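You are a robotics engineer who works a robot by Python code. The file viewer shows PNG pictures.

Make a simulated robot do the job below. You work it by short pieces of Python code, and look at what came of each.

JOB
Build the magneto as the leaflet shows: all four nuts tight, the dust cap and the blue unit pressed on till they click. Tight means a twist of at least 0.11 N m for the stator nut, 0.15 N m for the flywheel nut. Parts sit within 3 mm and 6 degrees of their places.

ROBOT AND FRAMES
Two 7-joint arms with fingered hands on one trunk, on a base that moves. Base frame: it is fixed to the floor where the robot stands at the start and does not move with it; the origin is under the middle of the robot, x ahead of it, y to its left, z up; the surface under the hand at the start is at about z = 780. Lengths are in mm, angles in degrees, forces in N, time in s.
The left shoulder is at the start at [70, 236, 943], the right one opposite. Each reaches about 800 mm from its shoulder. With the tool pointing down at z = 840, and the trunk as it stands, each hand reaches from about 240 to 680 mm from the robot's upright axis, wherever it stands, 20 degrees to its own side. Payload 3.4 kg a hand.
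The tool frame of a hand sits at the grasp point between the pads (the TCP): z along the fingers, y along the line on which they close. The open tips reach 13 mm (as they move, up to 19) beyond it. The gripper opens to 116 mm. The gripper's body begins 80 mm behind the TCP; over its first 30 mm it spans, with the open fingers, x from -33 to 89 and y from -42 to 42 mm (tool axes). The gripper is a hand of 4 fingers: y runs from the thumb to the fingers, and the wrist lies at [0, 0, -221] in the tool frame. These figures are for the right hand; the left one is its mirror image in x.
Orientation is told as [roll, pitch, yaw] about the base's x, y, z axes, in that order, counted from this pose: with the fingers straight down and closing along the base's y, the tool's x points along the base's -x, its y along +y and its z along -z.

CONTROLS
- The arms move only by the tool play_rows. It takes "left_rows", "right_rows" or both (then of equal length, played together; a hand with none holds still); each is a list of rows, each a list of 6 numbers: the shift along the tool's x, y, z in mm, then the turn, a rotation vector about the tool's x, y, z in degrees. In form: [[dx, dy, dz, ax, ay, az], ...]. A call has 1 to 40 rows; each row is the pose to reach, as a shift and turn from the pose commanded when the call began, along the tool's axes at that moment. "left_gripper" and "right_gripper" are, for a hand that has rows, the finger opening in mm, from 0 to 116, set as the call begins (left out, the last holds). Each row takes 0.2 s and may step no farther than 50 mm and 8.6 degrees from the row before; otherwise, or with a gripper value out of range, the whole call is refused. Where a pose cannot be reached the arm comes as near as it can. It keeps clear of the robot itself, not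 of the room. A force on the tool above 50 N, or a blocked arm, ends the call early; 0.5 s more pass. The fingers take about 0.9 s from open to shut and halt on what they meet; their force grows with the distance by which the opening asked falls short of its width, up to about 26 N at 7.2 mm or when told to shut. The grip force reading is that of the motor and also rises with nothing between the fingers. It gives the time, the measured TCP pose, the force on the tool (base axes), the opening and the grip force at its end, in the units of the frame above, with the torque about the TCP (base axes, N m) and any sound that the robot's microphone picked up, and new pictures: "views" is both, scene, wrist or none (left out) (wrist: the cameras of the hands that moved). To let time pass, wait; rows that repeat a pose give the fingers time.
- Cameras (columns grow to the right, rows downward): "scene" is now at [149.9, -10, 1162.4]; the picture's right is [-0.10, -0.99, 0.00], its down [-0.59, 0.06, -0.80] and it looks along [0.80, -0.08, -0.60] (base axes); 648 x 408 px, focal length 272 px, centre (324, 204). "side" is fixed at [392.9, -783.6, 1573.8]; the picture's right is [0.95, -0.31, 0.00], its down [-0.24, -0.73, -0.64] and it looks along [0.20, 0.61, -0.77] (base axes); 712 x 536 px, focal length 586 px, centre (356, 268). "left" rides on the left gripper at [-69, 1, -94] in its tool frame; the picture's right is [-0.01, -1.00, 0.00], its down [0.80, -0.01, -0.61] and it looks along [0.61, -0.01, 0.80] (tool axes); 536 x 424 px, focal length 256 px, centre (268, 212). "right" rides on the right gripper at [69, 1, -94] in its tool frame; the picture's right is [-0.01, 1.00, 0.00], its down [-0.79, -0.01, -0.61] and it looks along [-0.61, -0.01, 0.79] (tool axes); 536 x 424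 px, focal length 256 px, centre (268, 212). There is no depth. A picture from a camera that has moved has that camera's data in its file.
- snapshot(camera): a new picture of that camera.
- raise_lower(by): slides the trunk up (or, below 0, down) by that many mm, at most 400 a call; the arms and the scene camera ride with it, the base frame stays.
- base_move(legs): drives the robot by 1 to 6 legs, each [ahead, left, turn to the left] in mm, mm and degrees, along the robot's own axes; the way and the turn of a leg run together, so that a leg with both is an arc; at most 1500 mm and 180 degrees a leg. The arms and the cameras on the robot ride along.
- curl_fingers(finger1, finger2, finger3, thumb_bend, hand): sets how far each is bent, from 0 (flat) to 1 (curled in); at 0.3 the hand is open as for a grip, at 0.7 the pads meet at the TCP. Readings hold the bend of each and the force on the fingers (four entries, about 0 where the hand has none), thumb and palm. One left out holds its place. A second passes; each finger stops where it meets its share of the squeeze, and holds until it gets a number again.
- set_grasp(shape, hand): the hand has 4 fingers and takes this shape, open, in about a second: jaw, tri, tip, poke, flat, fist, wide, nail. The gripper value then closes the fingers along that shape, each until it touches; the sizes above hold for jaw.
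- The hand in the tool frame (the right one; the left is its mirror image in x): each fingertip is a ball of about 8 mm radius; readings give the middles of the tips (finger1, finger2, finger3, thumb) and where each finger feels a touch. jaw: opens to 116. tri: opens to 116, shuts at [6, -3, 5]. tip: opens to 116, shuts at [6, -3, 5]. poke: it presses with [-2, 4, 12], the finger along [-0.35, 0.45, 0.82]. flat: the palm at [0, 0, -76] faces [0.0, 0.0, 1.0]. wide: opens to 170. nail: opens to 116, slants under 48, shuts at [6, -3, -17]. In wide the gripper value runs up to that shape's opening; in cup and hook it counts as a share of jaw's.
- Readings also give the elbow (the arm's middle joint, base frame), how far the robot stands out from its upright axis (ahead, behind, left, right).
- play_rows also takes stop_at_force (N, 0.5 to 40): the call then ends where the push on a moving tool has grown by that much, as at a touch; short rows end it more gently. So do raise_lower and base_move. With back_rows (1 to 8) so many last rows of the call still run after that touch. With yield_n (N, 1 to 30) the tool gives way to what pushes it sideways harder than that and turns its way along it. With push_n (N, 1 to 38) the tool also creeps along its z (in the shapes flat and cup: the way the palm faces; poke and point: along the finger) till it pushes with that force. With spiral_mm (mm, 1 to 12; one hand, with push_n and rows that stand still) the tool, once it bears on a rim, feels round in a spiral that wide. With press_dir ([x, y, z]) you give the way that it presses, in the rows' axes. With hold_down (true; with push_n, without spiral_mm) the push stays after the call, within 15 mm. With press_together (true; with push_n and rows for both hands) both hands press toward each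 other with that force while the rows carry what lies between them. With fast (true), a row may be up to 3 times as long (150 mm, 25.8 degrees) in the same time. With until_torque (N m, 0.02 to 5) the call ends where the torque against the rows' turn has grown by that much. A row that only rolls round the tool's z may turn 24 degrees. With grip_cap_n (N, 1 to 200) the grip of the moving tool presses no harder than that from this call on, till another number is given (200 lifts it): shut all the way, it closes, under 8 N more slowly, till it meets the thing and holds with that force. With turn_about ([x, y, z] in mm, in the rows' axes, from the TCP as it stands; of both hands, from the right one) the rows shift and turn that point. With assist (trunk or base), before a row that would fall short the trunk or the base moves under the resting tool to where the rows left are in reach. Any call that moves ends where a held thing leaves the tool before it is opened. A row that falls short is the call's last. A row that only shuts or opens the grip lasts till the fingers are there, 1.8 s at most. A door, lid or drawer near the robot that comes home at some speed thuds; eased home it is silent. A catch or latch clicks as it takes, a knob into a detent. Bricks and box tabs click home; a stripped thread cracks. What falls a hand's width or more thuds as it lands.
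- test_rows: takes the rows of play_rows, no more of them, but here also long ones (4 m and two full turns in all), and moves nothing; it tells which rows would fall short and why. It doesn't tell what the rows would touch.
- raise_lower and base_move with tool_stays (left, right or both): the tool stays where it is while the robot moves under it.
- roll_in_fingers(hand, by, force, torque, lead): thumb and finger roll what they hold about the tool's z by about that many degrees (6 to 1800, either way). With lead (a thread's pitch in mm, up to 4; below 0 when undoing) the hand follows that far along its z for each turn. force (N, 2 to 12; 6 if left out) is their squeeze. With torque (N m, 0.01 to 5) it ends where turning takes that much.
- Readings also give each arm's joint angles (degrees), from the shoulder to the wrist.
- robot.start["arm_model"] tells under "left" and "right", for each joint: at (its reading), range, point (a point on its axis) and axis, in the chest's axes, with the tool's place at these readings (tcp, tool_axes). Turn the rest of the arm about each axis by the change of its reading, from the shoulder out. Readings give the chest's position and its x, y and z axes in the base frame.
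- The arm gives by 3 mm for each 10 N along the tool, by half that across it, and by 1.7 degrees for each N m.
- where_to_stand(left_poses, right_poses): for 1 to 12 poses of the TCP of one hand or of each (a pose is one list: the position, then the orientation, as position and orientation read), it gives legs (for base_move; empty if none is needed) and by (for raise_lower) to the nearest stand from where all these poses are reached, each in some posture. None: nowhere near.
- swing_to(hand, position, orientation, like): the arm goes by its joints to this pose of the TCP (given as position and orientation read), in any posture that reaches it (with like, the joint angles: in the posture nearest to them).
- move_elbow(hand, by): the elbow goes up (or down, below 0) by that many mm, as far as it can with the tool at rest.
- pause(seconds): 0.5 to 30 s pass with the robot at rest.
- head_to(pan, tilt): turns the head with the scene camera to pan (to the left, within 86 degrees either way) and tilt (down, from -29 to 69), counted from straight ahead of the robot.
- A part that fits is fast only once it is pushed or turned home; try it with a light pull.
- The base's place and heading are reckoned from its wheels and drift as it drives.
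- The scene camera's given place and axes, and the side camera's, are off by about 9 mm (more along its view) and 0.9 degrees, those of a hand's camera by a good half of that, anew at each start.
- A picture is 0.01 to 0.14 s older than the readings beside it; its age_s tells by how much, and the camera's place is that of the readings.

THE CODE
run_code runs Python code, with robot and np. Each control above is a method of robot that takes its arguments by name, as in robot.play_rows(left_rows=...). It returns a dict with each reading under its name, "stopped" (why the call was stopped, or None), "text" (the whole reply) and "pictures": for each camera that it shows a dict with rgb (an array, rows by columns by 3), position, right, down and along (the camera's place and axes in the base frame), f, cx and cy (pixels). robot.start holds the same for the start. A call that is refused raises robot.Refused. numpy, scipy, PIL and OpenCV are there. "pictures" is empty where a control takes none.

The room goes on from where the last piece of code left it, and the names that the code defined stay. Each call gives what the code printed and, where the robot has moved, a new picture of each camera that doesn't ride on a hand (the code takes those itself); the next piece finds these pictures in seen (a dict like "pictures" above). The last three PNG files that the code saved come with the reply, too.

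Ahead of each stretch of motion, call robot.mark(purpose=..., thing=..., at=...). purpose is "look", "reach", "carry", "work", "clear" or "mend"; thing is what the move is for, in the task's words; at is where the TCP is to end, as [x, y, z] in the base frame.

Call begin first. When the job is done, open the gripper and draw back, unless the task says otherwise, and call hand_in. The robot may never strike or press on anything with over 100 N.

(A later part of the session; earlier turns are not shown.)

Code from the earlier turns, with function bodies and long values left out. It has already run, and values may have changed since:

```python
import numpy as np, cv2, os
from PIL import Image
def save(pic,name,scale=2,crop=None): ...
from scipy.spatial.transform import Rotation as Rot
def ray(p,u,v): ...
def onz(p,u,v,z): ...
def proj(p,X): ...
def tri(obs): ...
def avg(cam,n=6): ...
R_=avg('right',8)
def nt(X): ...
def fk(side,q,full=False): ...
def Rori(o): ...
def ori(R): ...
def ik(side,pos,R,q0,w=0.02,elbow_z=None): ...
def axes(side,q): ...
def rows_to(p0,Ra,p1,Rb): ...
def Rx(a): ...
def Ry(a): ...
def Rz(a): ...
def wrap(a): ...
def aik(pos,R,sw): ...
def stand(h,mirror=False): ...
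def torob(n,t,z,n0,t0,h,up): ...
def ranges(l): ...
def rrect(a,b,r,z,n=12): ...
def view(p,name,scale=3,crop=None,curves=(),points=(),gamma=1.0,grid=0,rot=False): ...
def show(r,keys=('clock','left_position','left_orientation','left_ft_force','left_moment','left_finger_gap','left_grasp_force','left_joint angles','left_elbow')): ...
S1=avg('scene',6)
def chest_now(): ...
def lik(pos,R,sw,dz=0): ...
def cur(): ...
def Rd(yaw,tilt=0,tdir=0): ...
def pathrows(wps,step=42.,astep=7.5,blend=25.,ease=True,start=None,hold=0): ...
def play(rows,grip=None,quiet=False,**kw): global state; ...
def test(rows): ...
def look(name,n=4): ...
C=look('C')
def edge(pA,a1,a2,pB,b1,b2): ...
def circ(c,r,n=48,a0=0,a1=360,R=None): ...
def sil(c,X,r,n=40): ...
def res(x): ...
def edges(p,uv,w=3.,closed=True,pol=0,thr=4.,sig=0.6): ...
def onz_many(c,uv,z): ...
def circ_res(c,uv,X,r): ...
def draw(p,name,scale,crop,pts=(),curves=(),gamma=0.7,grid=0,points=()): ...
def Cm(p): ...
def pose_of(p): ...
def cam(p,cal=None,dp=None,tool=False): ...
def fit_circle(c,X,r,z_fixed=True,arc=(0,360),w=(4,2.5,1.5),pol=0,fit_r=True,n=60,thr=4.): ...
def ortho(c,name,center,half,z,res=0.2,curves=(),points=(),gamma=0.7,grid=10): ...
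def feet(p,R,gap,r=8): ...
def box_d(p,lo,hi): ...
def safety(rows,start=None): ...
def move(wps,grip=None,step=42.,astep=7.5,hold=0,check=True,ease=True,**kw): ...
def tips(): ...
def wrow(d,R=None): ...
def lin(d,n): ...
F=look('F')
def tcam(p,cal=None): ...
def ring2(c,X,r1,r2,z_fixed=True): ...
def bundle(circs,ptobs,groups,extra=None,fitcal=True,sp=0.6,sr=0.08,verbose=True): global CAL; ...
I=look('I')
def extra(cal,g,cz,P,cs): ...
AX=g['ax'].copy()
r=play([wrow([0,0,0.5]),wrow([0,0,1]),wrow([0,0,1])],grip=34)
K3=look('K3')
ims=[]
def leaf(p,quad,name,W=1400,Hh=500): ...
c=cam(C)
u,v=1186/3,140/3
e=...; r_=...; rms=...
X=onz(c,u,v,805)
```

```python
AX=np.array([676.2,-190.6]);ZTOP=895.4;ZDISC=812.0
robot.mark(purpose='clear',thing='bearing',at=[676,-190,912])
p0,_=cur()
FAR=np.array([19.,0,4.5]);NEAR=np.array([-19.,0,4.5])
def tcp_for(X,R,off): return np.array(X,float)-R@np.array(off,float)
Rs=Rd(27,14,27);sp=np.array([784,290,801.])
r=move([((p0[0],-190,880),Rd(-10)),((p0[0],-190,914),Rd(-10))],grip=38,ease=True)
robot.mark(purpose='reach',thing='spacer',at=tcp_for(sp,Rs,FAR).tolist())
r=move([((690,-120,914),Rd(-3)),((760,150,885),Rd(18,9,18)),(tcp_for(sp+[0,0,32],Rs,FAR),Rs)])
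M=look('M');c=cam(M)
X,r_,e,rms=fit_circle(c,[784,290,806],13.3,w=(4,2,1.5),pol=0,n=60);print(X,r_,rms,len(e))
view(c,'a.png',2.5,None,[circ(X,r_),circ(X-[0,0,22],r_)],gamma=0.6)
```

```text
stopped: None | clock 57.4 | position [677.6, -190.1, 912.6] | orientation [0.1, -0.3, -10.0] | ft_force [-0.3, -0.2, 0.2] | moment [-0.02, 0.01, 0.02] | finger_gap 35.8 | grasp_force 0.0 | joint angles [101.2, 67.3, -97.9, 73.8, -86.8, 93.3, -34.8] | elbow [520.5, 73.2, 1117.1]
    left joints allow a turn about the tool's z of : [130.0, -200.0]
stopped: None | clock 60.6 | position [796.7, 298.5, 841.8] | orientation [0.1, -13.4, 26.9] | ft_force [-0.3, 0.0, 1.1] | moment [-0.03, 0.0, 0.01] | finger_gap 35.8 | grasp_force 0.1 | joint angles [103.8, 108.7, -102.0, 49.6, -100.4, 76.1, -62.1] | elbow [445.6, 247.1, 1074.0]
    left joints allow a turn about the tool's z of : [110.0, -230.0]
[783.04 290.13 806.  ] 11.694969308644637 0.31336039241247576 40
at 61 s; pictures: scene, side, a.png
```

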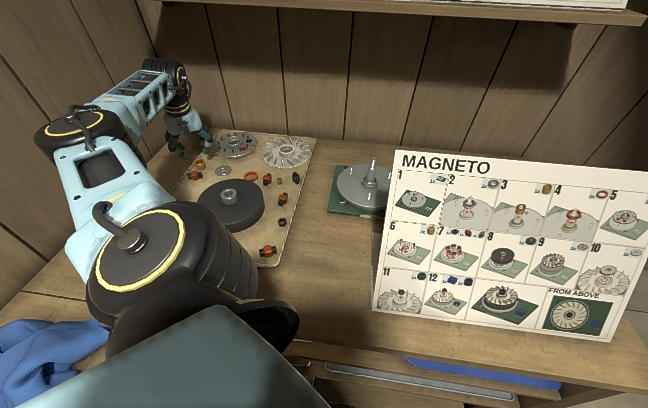

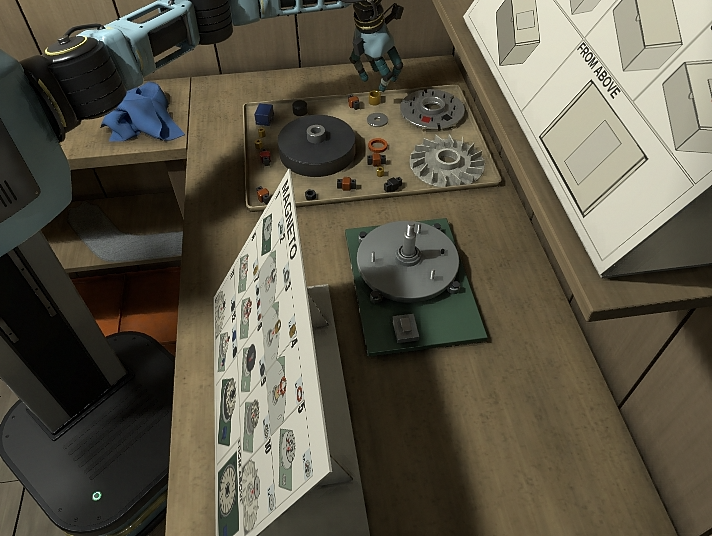

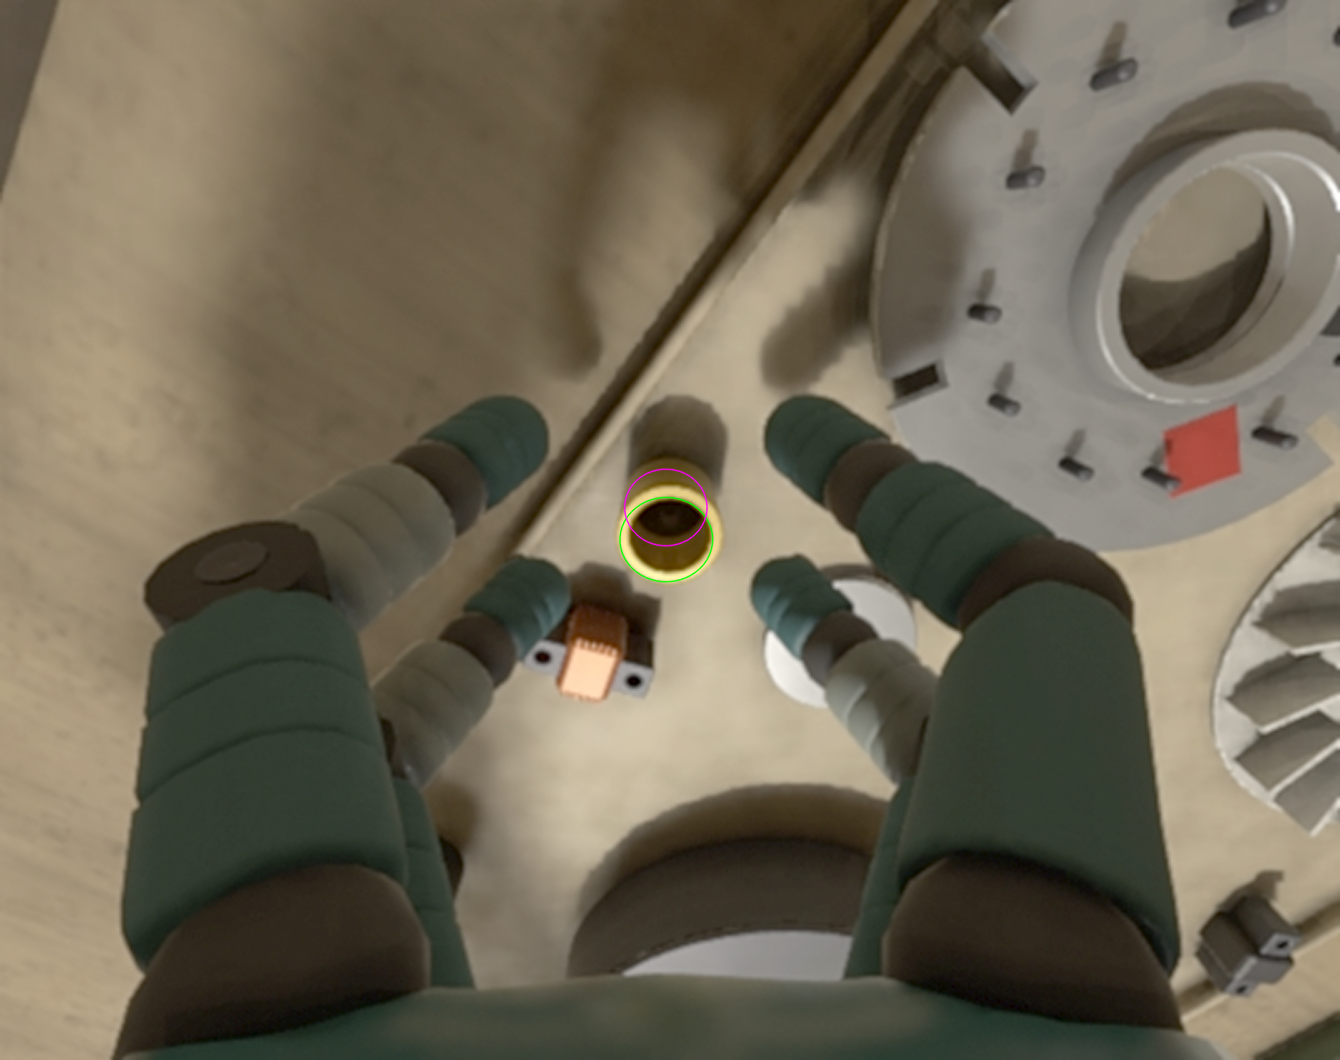

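```python
c=cam(M);cC=cam(C)
print(tri([(c,670/2.5,533/2.5),(cC,394.5,46)]))
for z in (805,807,809):
    X,r_,e,rms=fit_circle(c,onz(c,670/2.5,533/2.5,z),13.5,w=(1.5,1.2),pol=-1,n=60);Xi,ri,e,rms2=fit_circle(c,X,10.8,w=(1.5,1.2),pol=1,n=60);print(z,X,r_,Xi,ri,rms,rms2)
X,r_,e,rms=fit_circle(c,onz(c,670/2.5,533/2.5,807),13.5,w=(1.5,1.2),pol=-1,n=60)
view(c,'a.png',10,(230,160,310,245),[circ(X,r_),circ(X-[0,0,23],r_)],gamma=0.6)
view(cC,'b.png',9,(335,0,445,100),[circ(X,r_),circ(X-[0,0,23],r_)],gamma=0.6)
ortho(c,'c.png',(880,225),95,790,0.18,grid=20)
```

```text
(array([785.5 , 290.73, 805.87]), array([0.47, 0.47]))
805 [784.26 289.77 805.  ] 13.113344692296941 [784.14 289.65 805.  ] 10.436669611624245 0.21774251341981285 0.08570635549502531
807 [785.05 290.2  807.  ] 12.928919803128819 [784.94 290.08 807.  ] 10.296284641866377 0.21871803947844737 0.07638510660199742
809 [785.84 290.62 809.  ] 12.749647414702348 [785.74 290.51 809.  ] 10.15641721781003 0.21406889779378635 0.08754944981898809
at 61 s; pictures: a.png, b.png, c.png
```

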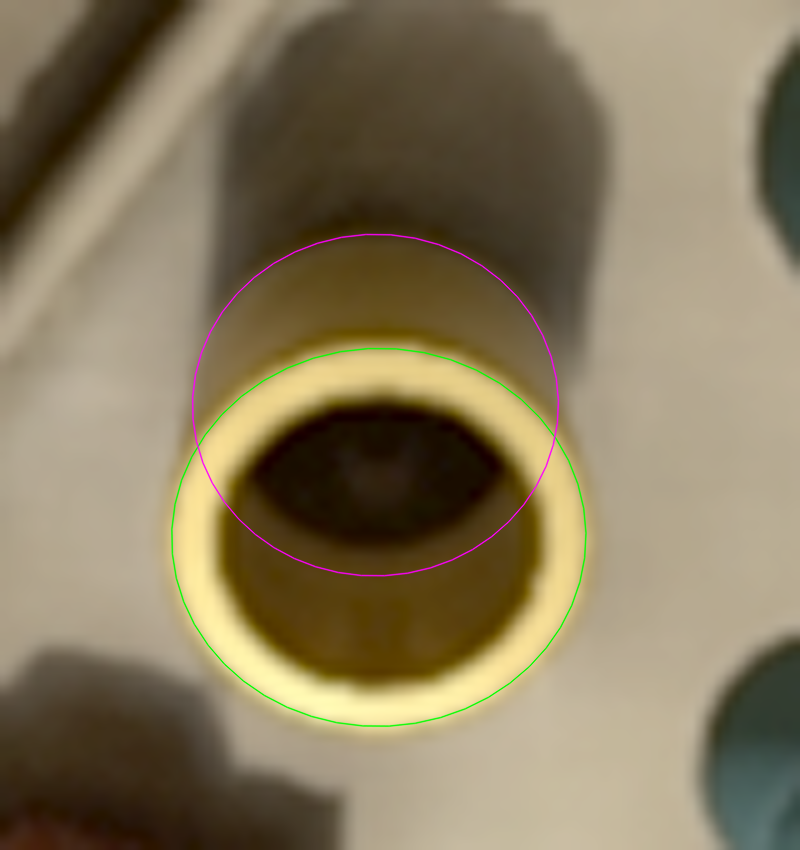

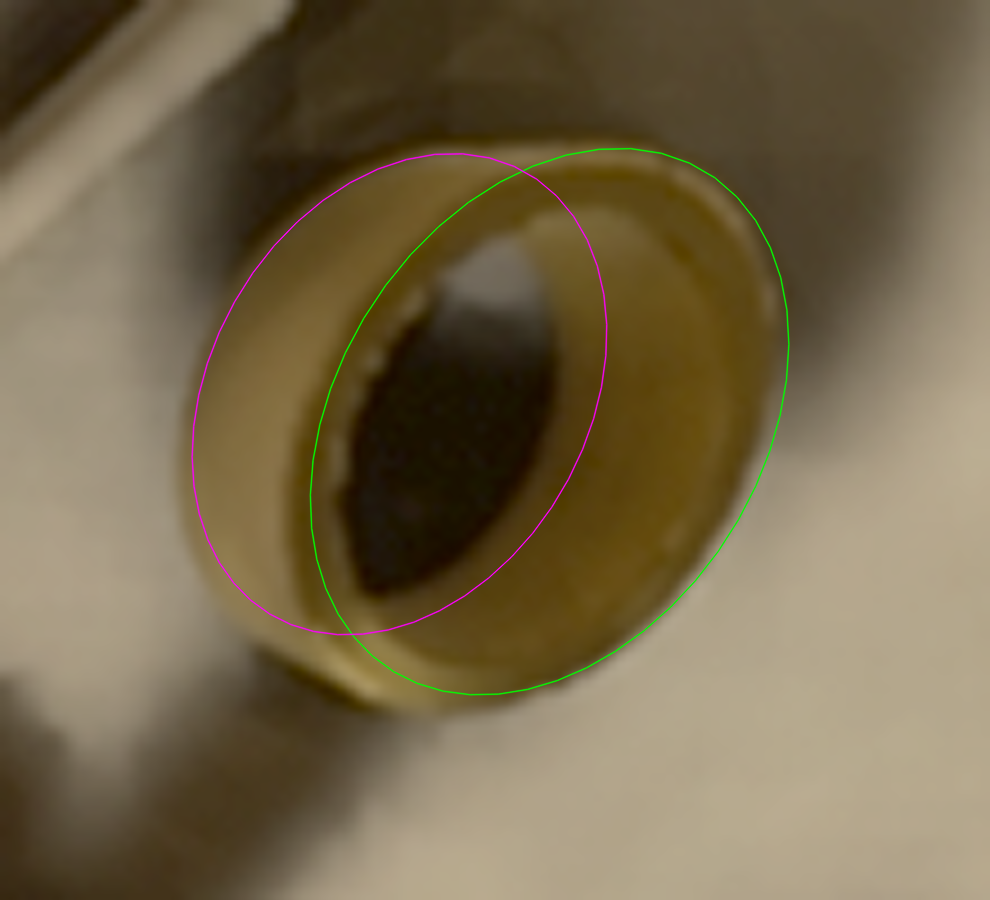

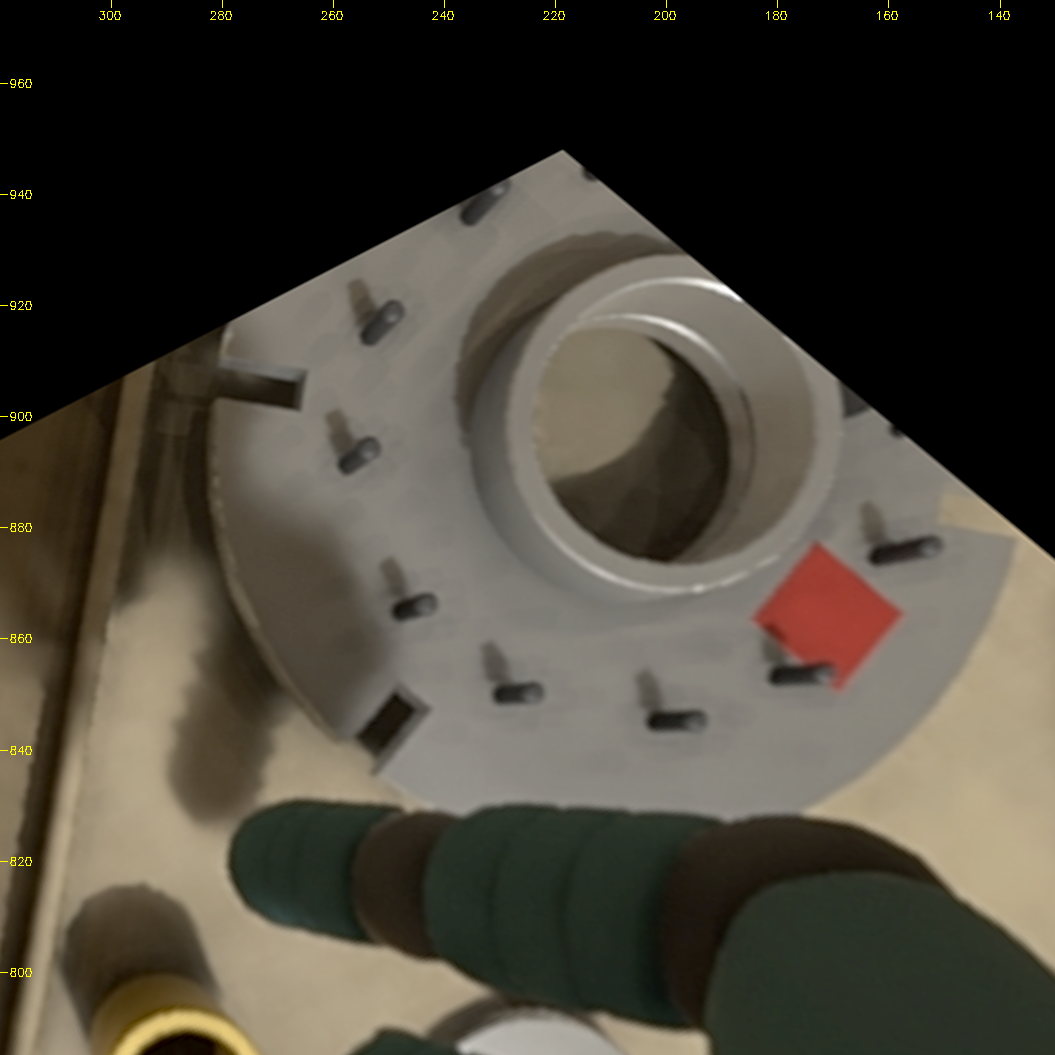

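```python
sp=np.array([784.6,290.0,799.5])
dp=cur()[0]-cam(M)['tcp'];print(dp)
r=move([(tcp_for(sp,Rs,FAR)+dp,Rs)],step=12,stop_at_force=4)
M2=look('M2');c=cam(M2)
X,r_,e,rms=fit_circle(c,[784.6,290,805.5],13.1,w=(3,1.2),pol=-1,n=60);print(X,r_,rms,'tool',c['R'].T@(X-[0,0,6]-c['tcp']),tips())
view(c,'a.png',4,(130,130,400,330),[circ(X,r_)]+[sil(c,c['tcp']+c['R']@t,8) for t in M2['tips']],gamma=0.6)
```

```text
[-0.55 -0.35  0.16]
stopped: stopped in row 4 (left hand): the force on the tool changed by as much as was asked; the commanded pose now lies on the row's line, as far along as the tool got | clock 62.8 | position [799.8, 296.6, 811.5] | orientation [-0.2, -14.2, 27.4] | ft_force [-0.4, 0.9, 1.2] | moment [-0.02, -0.03, 0.0] | finger_gap 35.8 | grasp_force 0.0 | joint angles [104.5, 107.9, -110.1, 48.7, -96.0, 69.6, -60.6] | elbow [451.2, 246.6, 1068.2]
    left joints allow a turn about the tool's z of : [110.0, -230.0]
    stopped in row 4 (left hand) : the force on the tool changed by as much as was asked; the commanded pose now lies on the row's line, as far along as the tool got
[783.5  289.62 805.5 ] 13.216660929660586 0.22445297849661708 tool [20.29  1.58  7.58] [[-18.7  26.7   5.7]
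 [ 18.4  25.9   3.9]
 [ 19.4 -27.1   4.3]
 [-19.2 -27.2   4.8]]
at 63 s; pictures: scene, side, a.png
```

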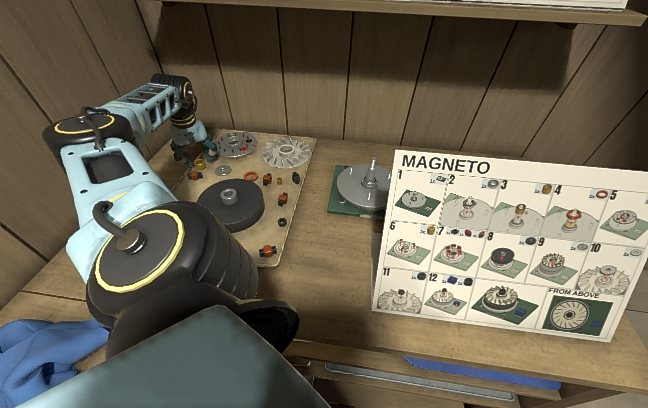

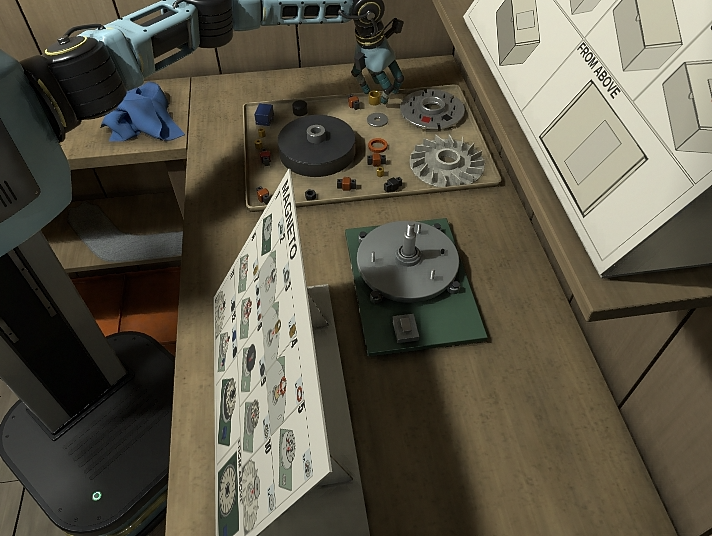

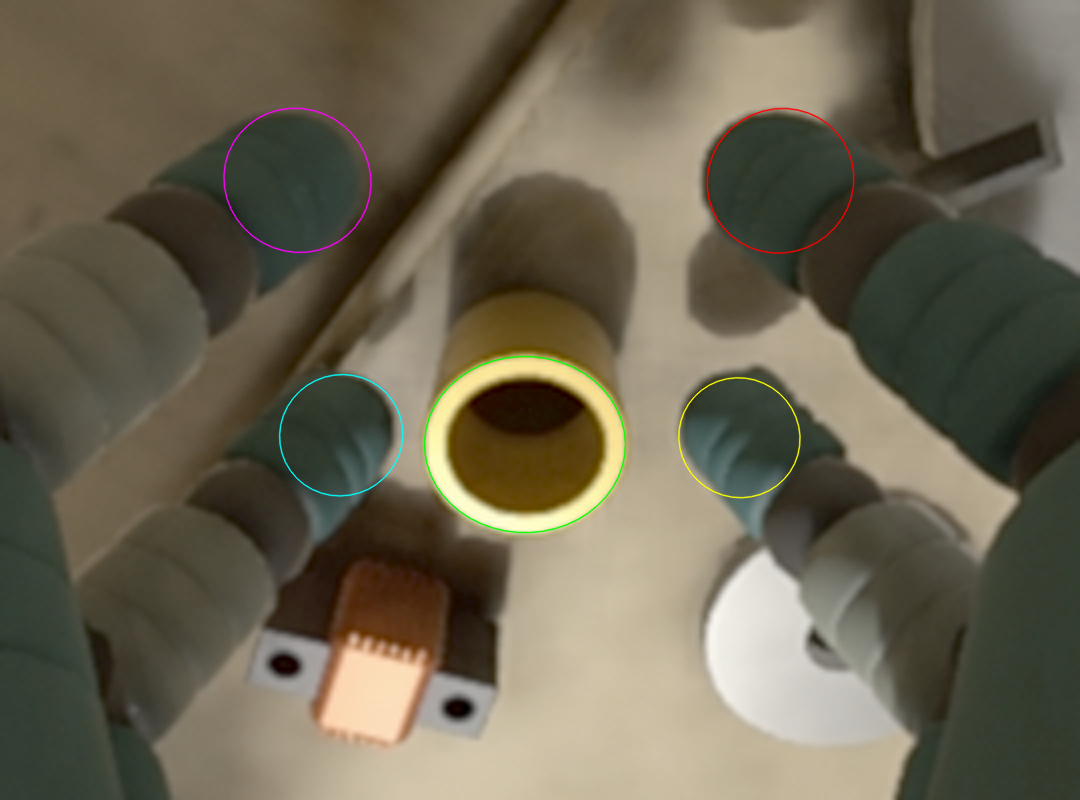

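```python
p0,Rc=cur();d=Rc@np.array([0.6,1.3,0]);d[2]=0
r=play([wrow(d*0.5),wrow(d),wrow(d+[0,0,-1.5]),wrow(d+[0,0,-3])],grip=29,stop_at_force=4)
r=play([[0]*6]*2,grip=16,grip_cap_n=9);print(r['left_finger forces'],tips())
M3=look('M3');c=cam(M3)
X,r_,e,rms=fit_circle(c,[784,290,805.5],10.45,w=(3,1.2),pol=1,n=60);print(X,r_,rms,'tool',c['R'].T@(X-[0,0,6]-c['tcp']))
view(c,'a.png',4,(130,130,400,330),[circ(X,r_)]+[sil(c,c['tcp']+c['R']@t,8) for t in M3['tips']],gamma=0.6)
```

```text
stopped: None | clock 64.0 | position [799.6, 297.4, 811.4] | orientation [-0.1, -14.3, 27.4] | ft_force [-0.4, -0.2, 3.1] | moment [-0.01, 0.04, 0.01] | finger_gap 29.2 | grasp_force 0.0 | joint angles [104.3, 108.1, -110.3, 48.8, -95.8, 69.4, -60.7] | elbow [448.9, 242.8, 1067.4]
    left_touch : [None, [14.0, 23.8, 13.7], None, None]
    left joints allow a turn about the tool's z of : [110.0, -230.0]
stopped: None | clock 65.2 | position [799.1, 299.0, 808.9] | orientation [-0.2, -14.3, 27.4] | ft_force [0.1, -0.4, -0.4] | moment [0.0, 0.0, -0.04] | finger_gap 18.9 | grasp_force 9.4 | joint angles [104.4, 108.1, -110.5, 48.9, -95.7, 69.2, -60.7] | elbow [445.4, 246.1, 1066.1]
    left_mean force : [0.08, -0.16, 0.14]
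    left_touch : [None, [17.7, 12.8, 3.9], [18.3, -13.3, 5.1], None]
    right_mean force : [-0.11, 0.11, 0.21]
    left joints allow a turn about the tool's z of : [110.0, -230.0]
[0.0, 8.1, 8.0, 0.0, 0.1, 0.0] [[-18.7   5.7  -0.3]
 [ 18.8  17.6   3.8]
 [ 18.9 -18.6   4.5]
 [-18.9 -10.    0.9]]
[783.12 289.48 805.5 ] 10.513666929207385 0.11839175141091354 tool [20.25 -0.2   5.19]
at 65 s; pictures: scene, side, a.png
```

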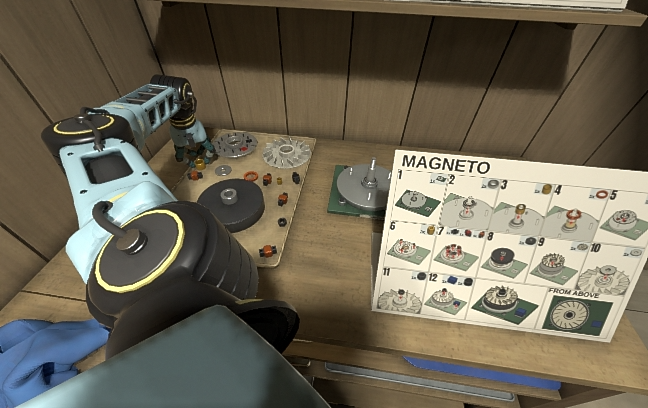

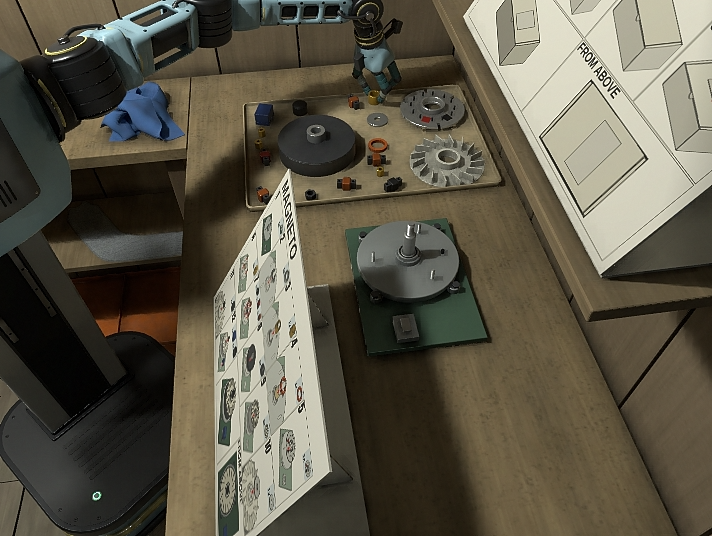

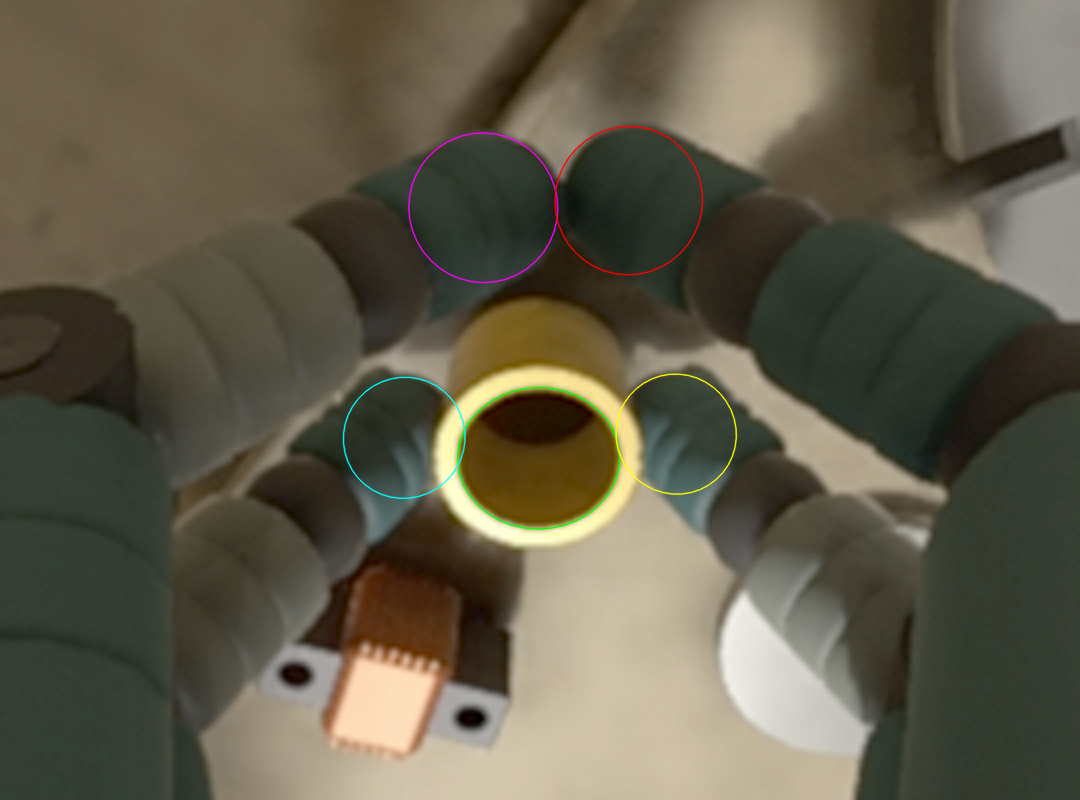

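```python
def Rzd(a): return Rot.from_euler('z',a,degrees=True).as_matrix()
Rg=cam(M3)['R'];off=Rg.T@(X-cam(M3)['tcp']);print(off)
Rp=Rzd(-37)@Rg
tgt=tcp_for([*AX,ZTOP+21.5+5],Rp,off)
robot.mark(purpose='carry',thing='spacer',at=tcp_for([*AX,849],Rp,off).tolist())
p0,_=cur()
r=move([(p0+[0,0,35],Rg,25),((765,150,890),Rzd(-10)@Rg),(tgt+[5,70,3],Rzd(-32)@Rg),(tgt,Rp,30)])
N1=look('N1');c=cam(N1)
Xh=c['tcp']+c['R']@off
X,r_,e,rms=fit_circle(c,Xh,10.5,w=(3,1.2),pol=1,n=60);print(Xh,X,r_,rms)
X2,r2,e2,rms=fit_circle(c,[*AX,ZDISC],86.6,w=(4,2,1.5),pol=0,n=160);print('disc',X2,r2,rms,len(e2))
view(c,'a.png',4,(110,60,430,330),[circ(X,r_),circ(X-[0,0,21.5],13.2),circ([*AX,ZTOP],5.2),circ([*AX,827.7],17.6),circ(X2,r2)],gamma=0.7)
```

```text
[18.77 -0.22 -0.63]
stopped: None | clock 69.0 | position [693.2, -193.4, 925.7] | orientation [-0.1, -14.2, -9.7] | ft_force [0.4, 0.7, -0.6] | moment [-0.03, -0.06, -0.02] | finger_gap 19.1 | grasp_force 9.2 | joint angles [100.2, 72.4, -94.0, 86.1, -99.9, 89.1, -27.8] | elbow [518.6, 97.7, 1111.3]
    left_touch : [None, [17.6, 13.1, 4.1], [19.4, -14.5, 5.0], None]
    left joints allow a turn about the tool's z of : [140.0, -200.0]
[ 674.7  -190.04  921.42] [ 675.07 -190.21  921.42] 10.6316218721608 0.2234475832560481
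disc [ 677.22 -190.98  812.  ] 86.48917662013986 0.3588040882708688 105
at 69 s; pictures: scene, side, a.png
```

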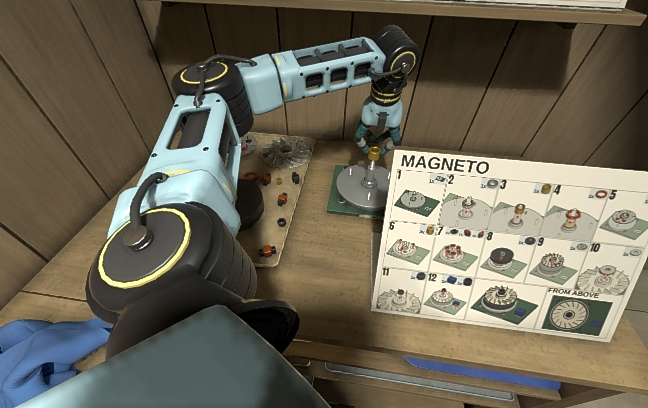

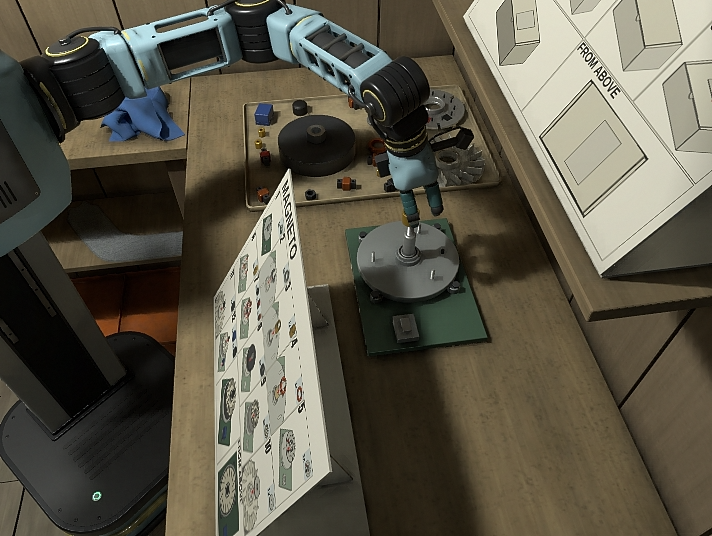

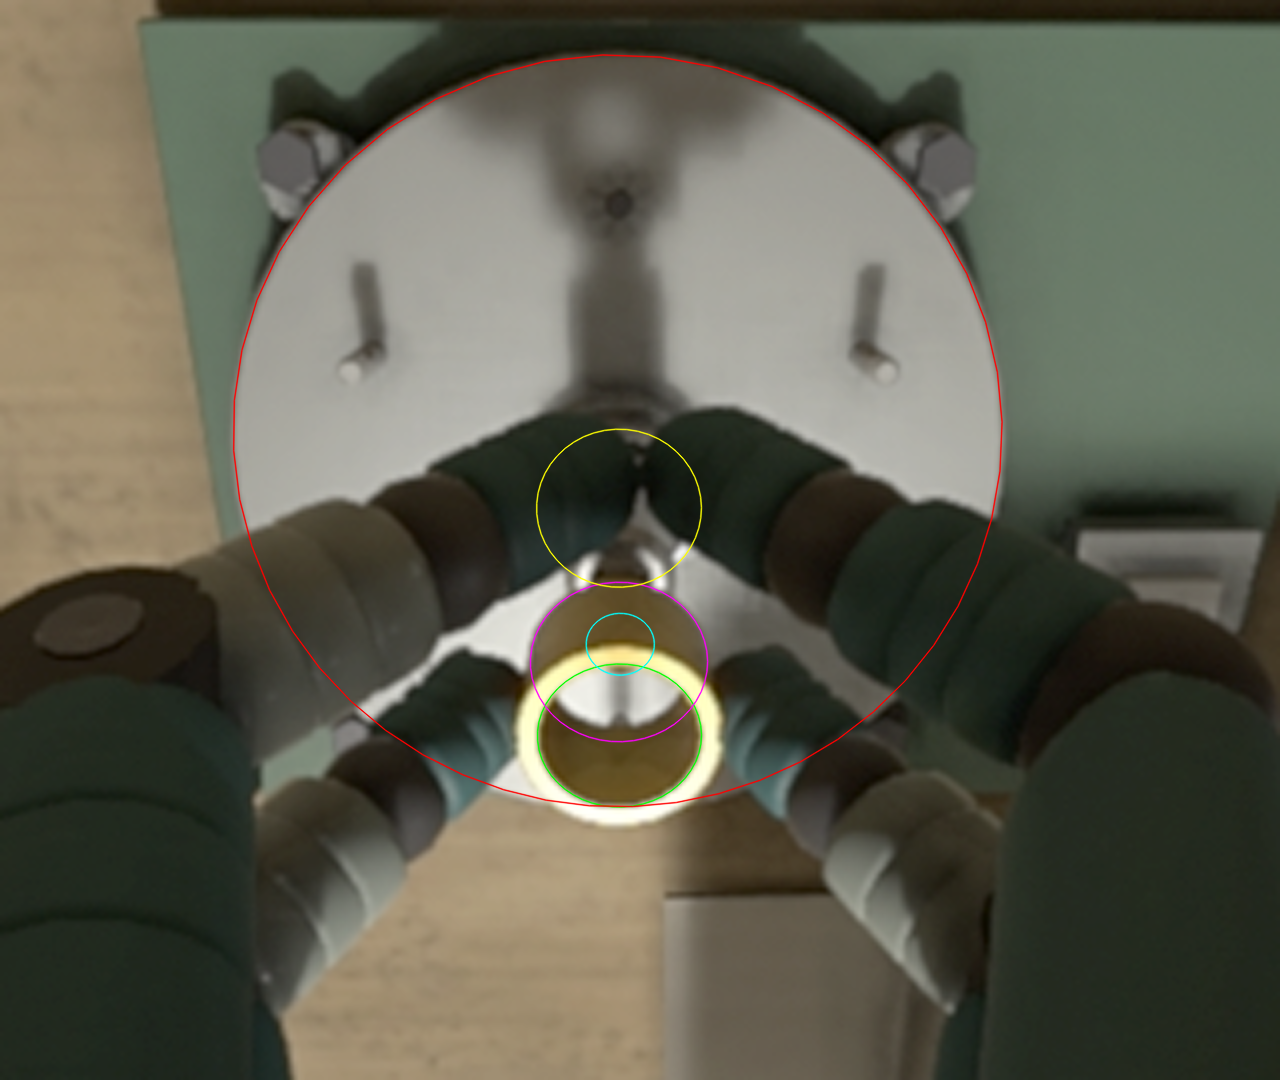

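```python
d=np.array([1.5,-0.6,0])
r=play([wrow(d+[0,0,-z]) for z in (3,8,13,18,22,25)],stop_at_force=4)
N2=look('N2');c=cam(N2)
Xh=c['tcp']+c['R']@off
X,r_,e,rms=fit_circle(c,Xh,10.5,w=(3,1.2),pol=1,n=60);print(Xh,X,r_,rms)
Xt,rt,e,rms=fit_circle(c,[*AX,ZTOP],5.2,w=(4,1.5),pol=-1,n=60);print('top',Xt,rt,rms,'delta',Xt-X)
X2,r2,e2,rms=fit_circle(c,[*AX,ZDISC],86.6,w=(4,2,1.5),pol=0,n=160);print('disc',X2,r2,rms,len(e2))
view(c,'a.png',6,(190,160,340,300),[circ(X,r_),circ(X-[0,0,21.5],13.2),circ(Xt,rt)],gamma=0.7)
```

```text
stopped: None | clock 70.8 | position [693.4, -194.5, 901.5] | orientation [-0.1, -14.2, -9.7] | ft_force [-0.2, -0.5, -1.5] | moment [-0.02, 0.0, 0.03] | finger_gap 19.1 | grasp_force 9.6 | joint angles [97.4, 72.5, -94.8, 86.2, -100.6, 85.6, -27.1] | elbow [519.5, 97.2, 1103.2]
    left_touch : [None, [18.1, 12.8, 3.6], [18.2, -13.8, 4.4], None]
    left joints allow a turn about the tool's z of : [140.0, -200.0]
[ 675.7  -191.02  897.  ] [ 675.88 -191.15  897.  ] 10.542880590704227 0.23683343551697805
top [ 675.53 -190.59  895.4 ] 5.338564326077931 0.12973258043736738 delta [-0.35  0.57 -1.6 ]
disc [ 676.01 -190.62  812.  ] 86.87584198980694 0.3707333133010493 121
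at 71 s; pictures: scene, side, a.png
```

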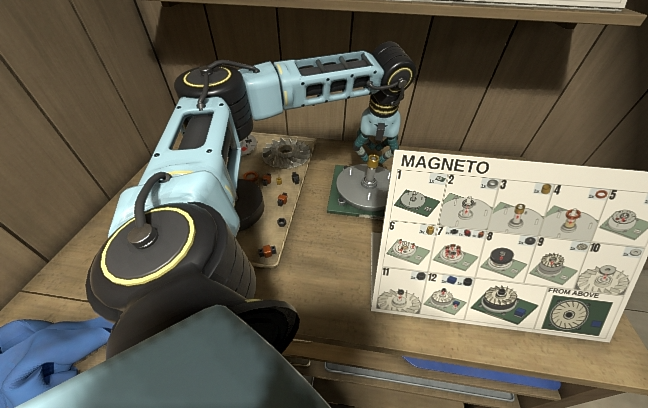

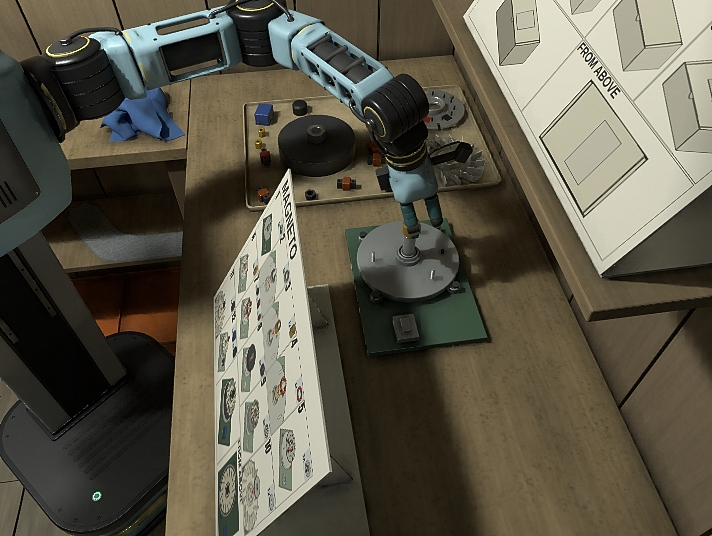

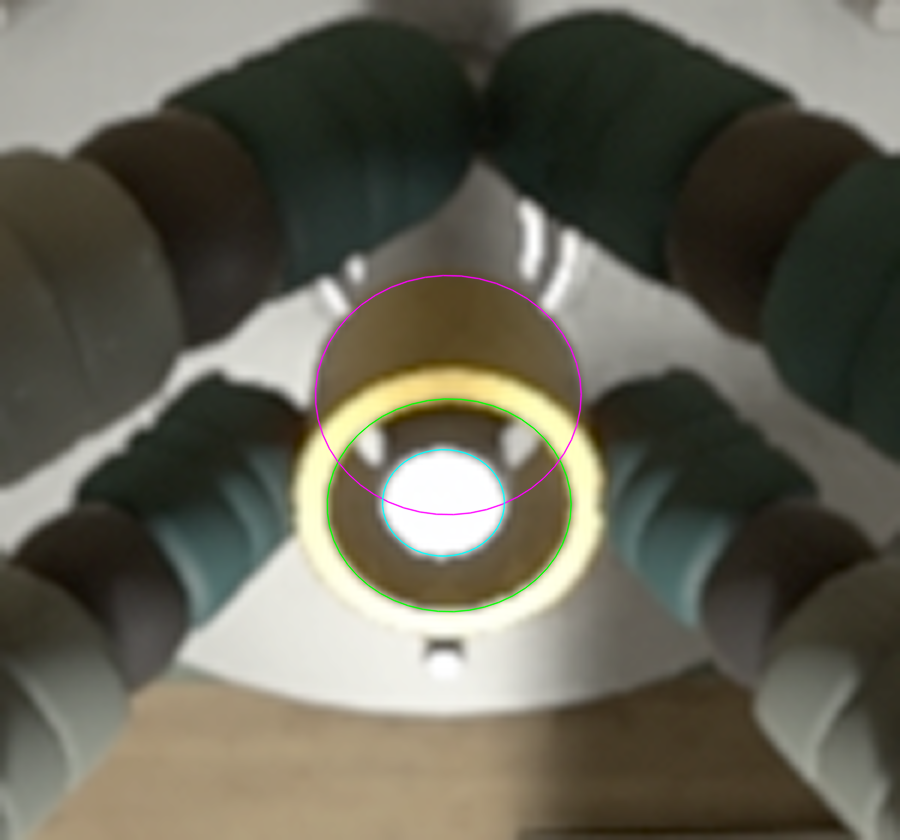

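```python
d=np.array([-0.2,0.55,0])
r=play([wrow(d+[0,0,-z]) for z in (2,4,6,8,11,15,20,25,30,35,40,43,46,48,50,52)],stop_at_force=6)
N3=look('N3');c=cam(N3);print('spacer top',c['tcp']+c['R']@off)
view(c,'a.png',4,(150,130,390,380),[circ(c['tcp']+c['R']@off,13.2)],gamma=0.7)
```

```text
stopped: stopped in row 16 (left hand): the force on the tool changed by as much as was asked; the commanded pose now lies on the row's line, as far along as the tool got | clock 74.8 | position [693.5, -194.9, 852.8] | orientation [-0.2, -14.2, -9.7] | ft_force [0.9, -0.7, 2.3] | moment [0.02, 0.0, 0.0] | finger_gap 19.2 | grasp_force 9.1 | joint angles [91.9, 72.5, -96.3, 86.2, -101.9, 78.9, -25.6] | elbow [518.3, 96.7, 1091.3]
    left_touch : [None, [18.4, 12.8, 3.9], [18.8, -13.6, 3.8], None]
    left joints allow a turn about the tool's z of : [140.0, -190.0]
    stopped in row 16 (left hand) : the force on the tool changed by as much as was asked; the commanded pose now lies on the row's line, as far along as the tool got
spacer top [ 675.75 -192.15  848.68]
at 75 s; pictures: scene, side, a.png
```

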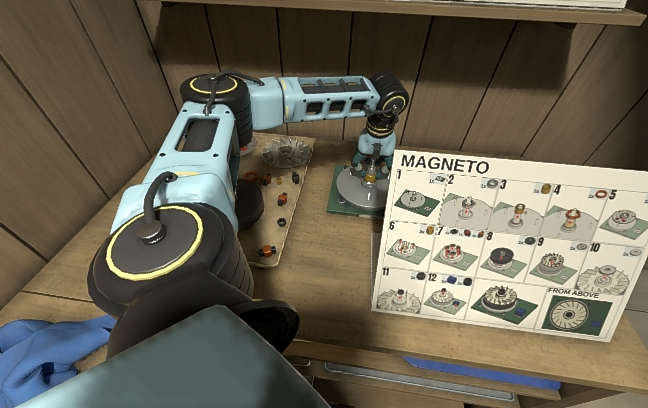

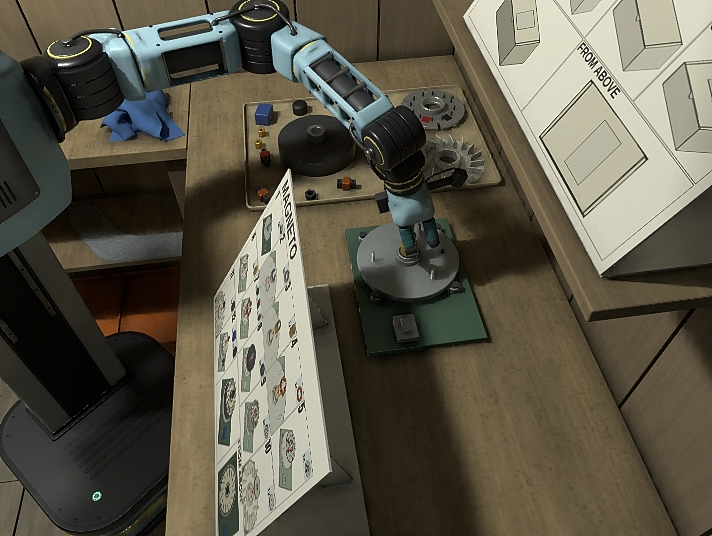

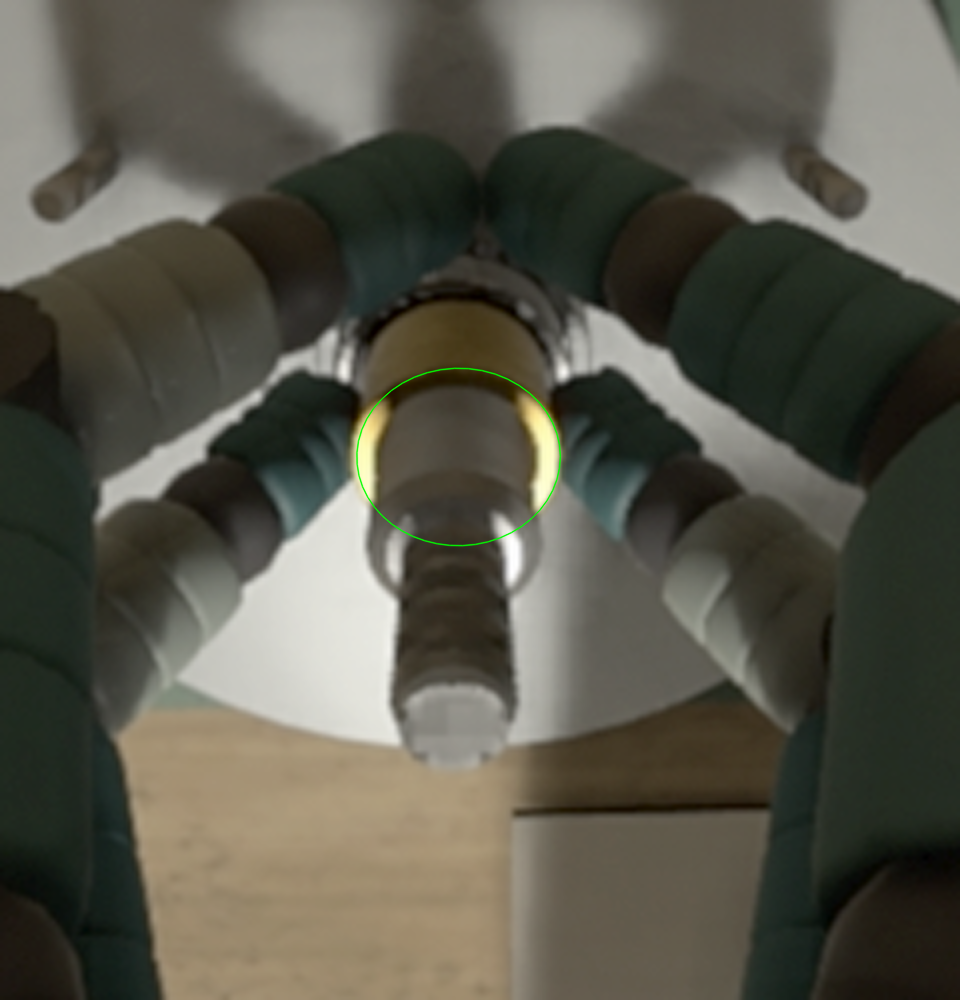

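```python
p0,Rc=cur()
robot.mark(purpose='clear',thing='spacer',at=[p0[0],p0[1],921])
r=play([[0]*6],grip=36,quiet=True)
r=move([(p0+[0,2,25],Rc,25),(p0+[0,2,68],Rc)])
se=np.array([737.8,137.8]);Re=Rd(-30)
robot.mark(purpose='reach',thing='orange ring',at=[*se,797])
r=move([((700,-120,918),Rd(-15,10,-15)),((735,110,860),Re),((*se,818),Re,30)])
O=look('O');c=cam(O)
for z in (789,790,791):
    X,r_,e,rms=fit_circle(c,[*se,z],20.1,w=(4,1.5),pol=0,n=60);Xi,ri,e,rms2=fit_circle(c,X,14.2,w=(1.5,1.2),pol=0);print(X,r_,Xi,ri,rms,rms2)
view(c,'a.png',3,(90,30,440,330),[circ(X,r_),circ(Xi,ri),circ([*X[:2],783.7],r_)],gamma=0.7);print(tips())
ortho(c,'b.png',se,70,800,0.2,feet([*se,800],Re,36),grid=20)
```

```text
stopped: None | clock 77.1 | position [692.7, -193.7, 921.7] | orientation [-0.2, -14.2, -9.7] | ft_force [0.9, 0.1, -0.3] | moment [0.02, 0.01, -0.04] | finger_gap 37.6 | grasp_force 0.1 | joint angles [97.5, 72.5, -91.6, 86.3, -100.7, 88.8, -27.7] | elbow [517.3, 100.8, 1106.6]
    left joints allow a turn about the tool's z of : [140.0, -200.0]
stopped: None | clock 79.8 | position [738.5, 138.9, 816.2] | orientation [0.0, 0.2, -29.9] | ft_force [-1.0, -0.1, -0.3] | moment [-0.05, 0.0, 0.0] | finger_gap 37.6 | grasp_force 0.0 | joint angles [91.8, 106.0, -100.5, 72.6, -87.7, 81.6, -94.9] | elbow [453.6, 240.3, 1086.2]
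    left joints allow a turn about the tool's z of : [70.0, -260.0]
[737.38 136.68 789.  ] 20.065098511080294 [737.58 136.48 789.  ] 14.154036535256658 0.27882663392474943 0.2991766801969989
[737.93 136.39 790.  ] 19.901480131384737 [738.12 136.2  790.  ] 14.037185414649121 0.28118180291671796 0.29523446458923736
[738.47 136.09 791.  ] 19.742554875188603 [738.66 135.91 791.  ] 13.922242623559605 0.2813097319540166 0.2960487878156913
[[-18.9  25.2   4.8]
 [ 18.8  27.2   4.3]
 [ 18.2 -27.1   4.1]
 [-18.9 -26.    3.8]]
at 80 s; pictures: scene, side, a.png, b.png
```

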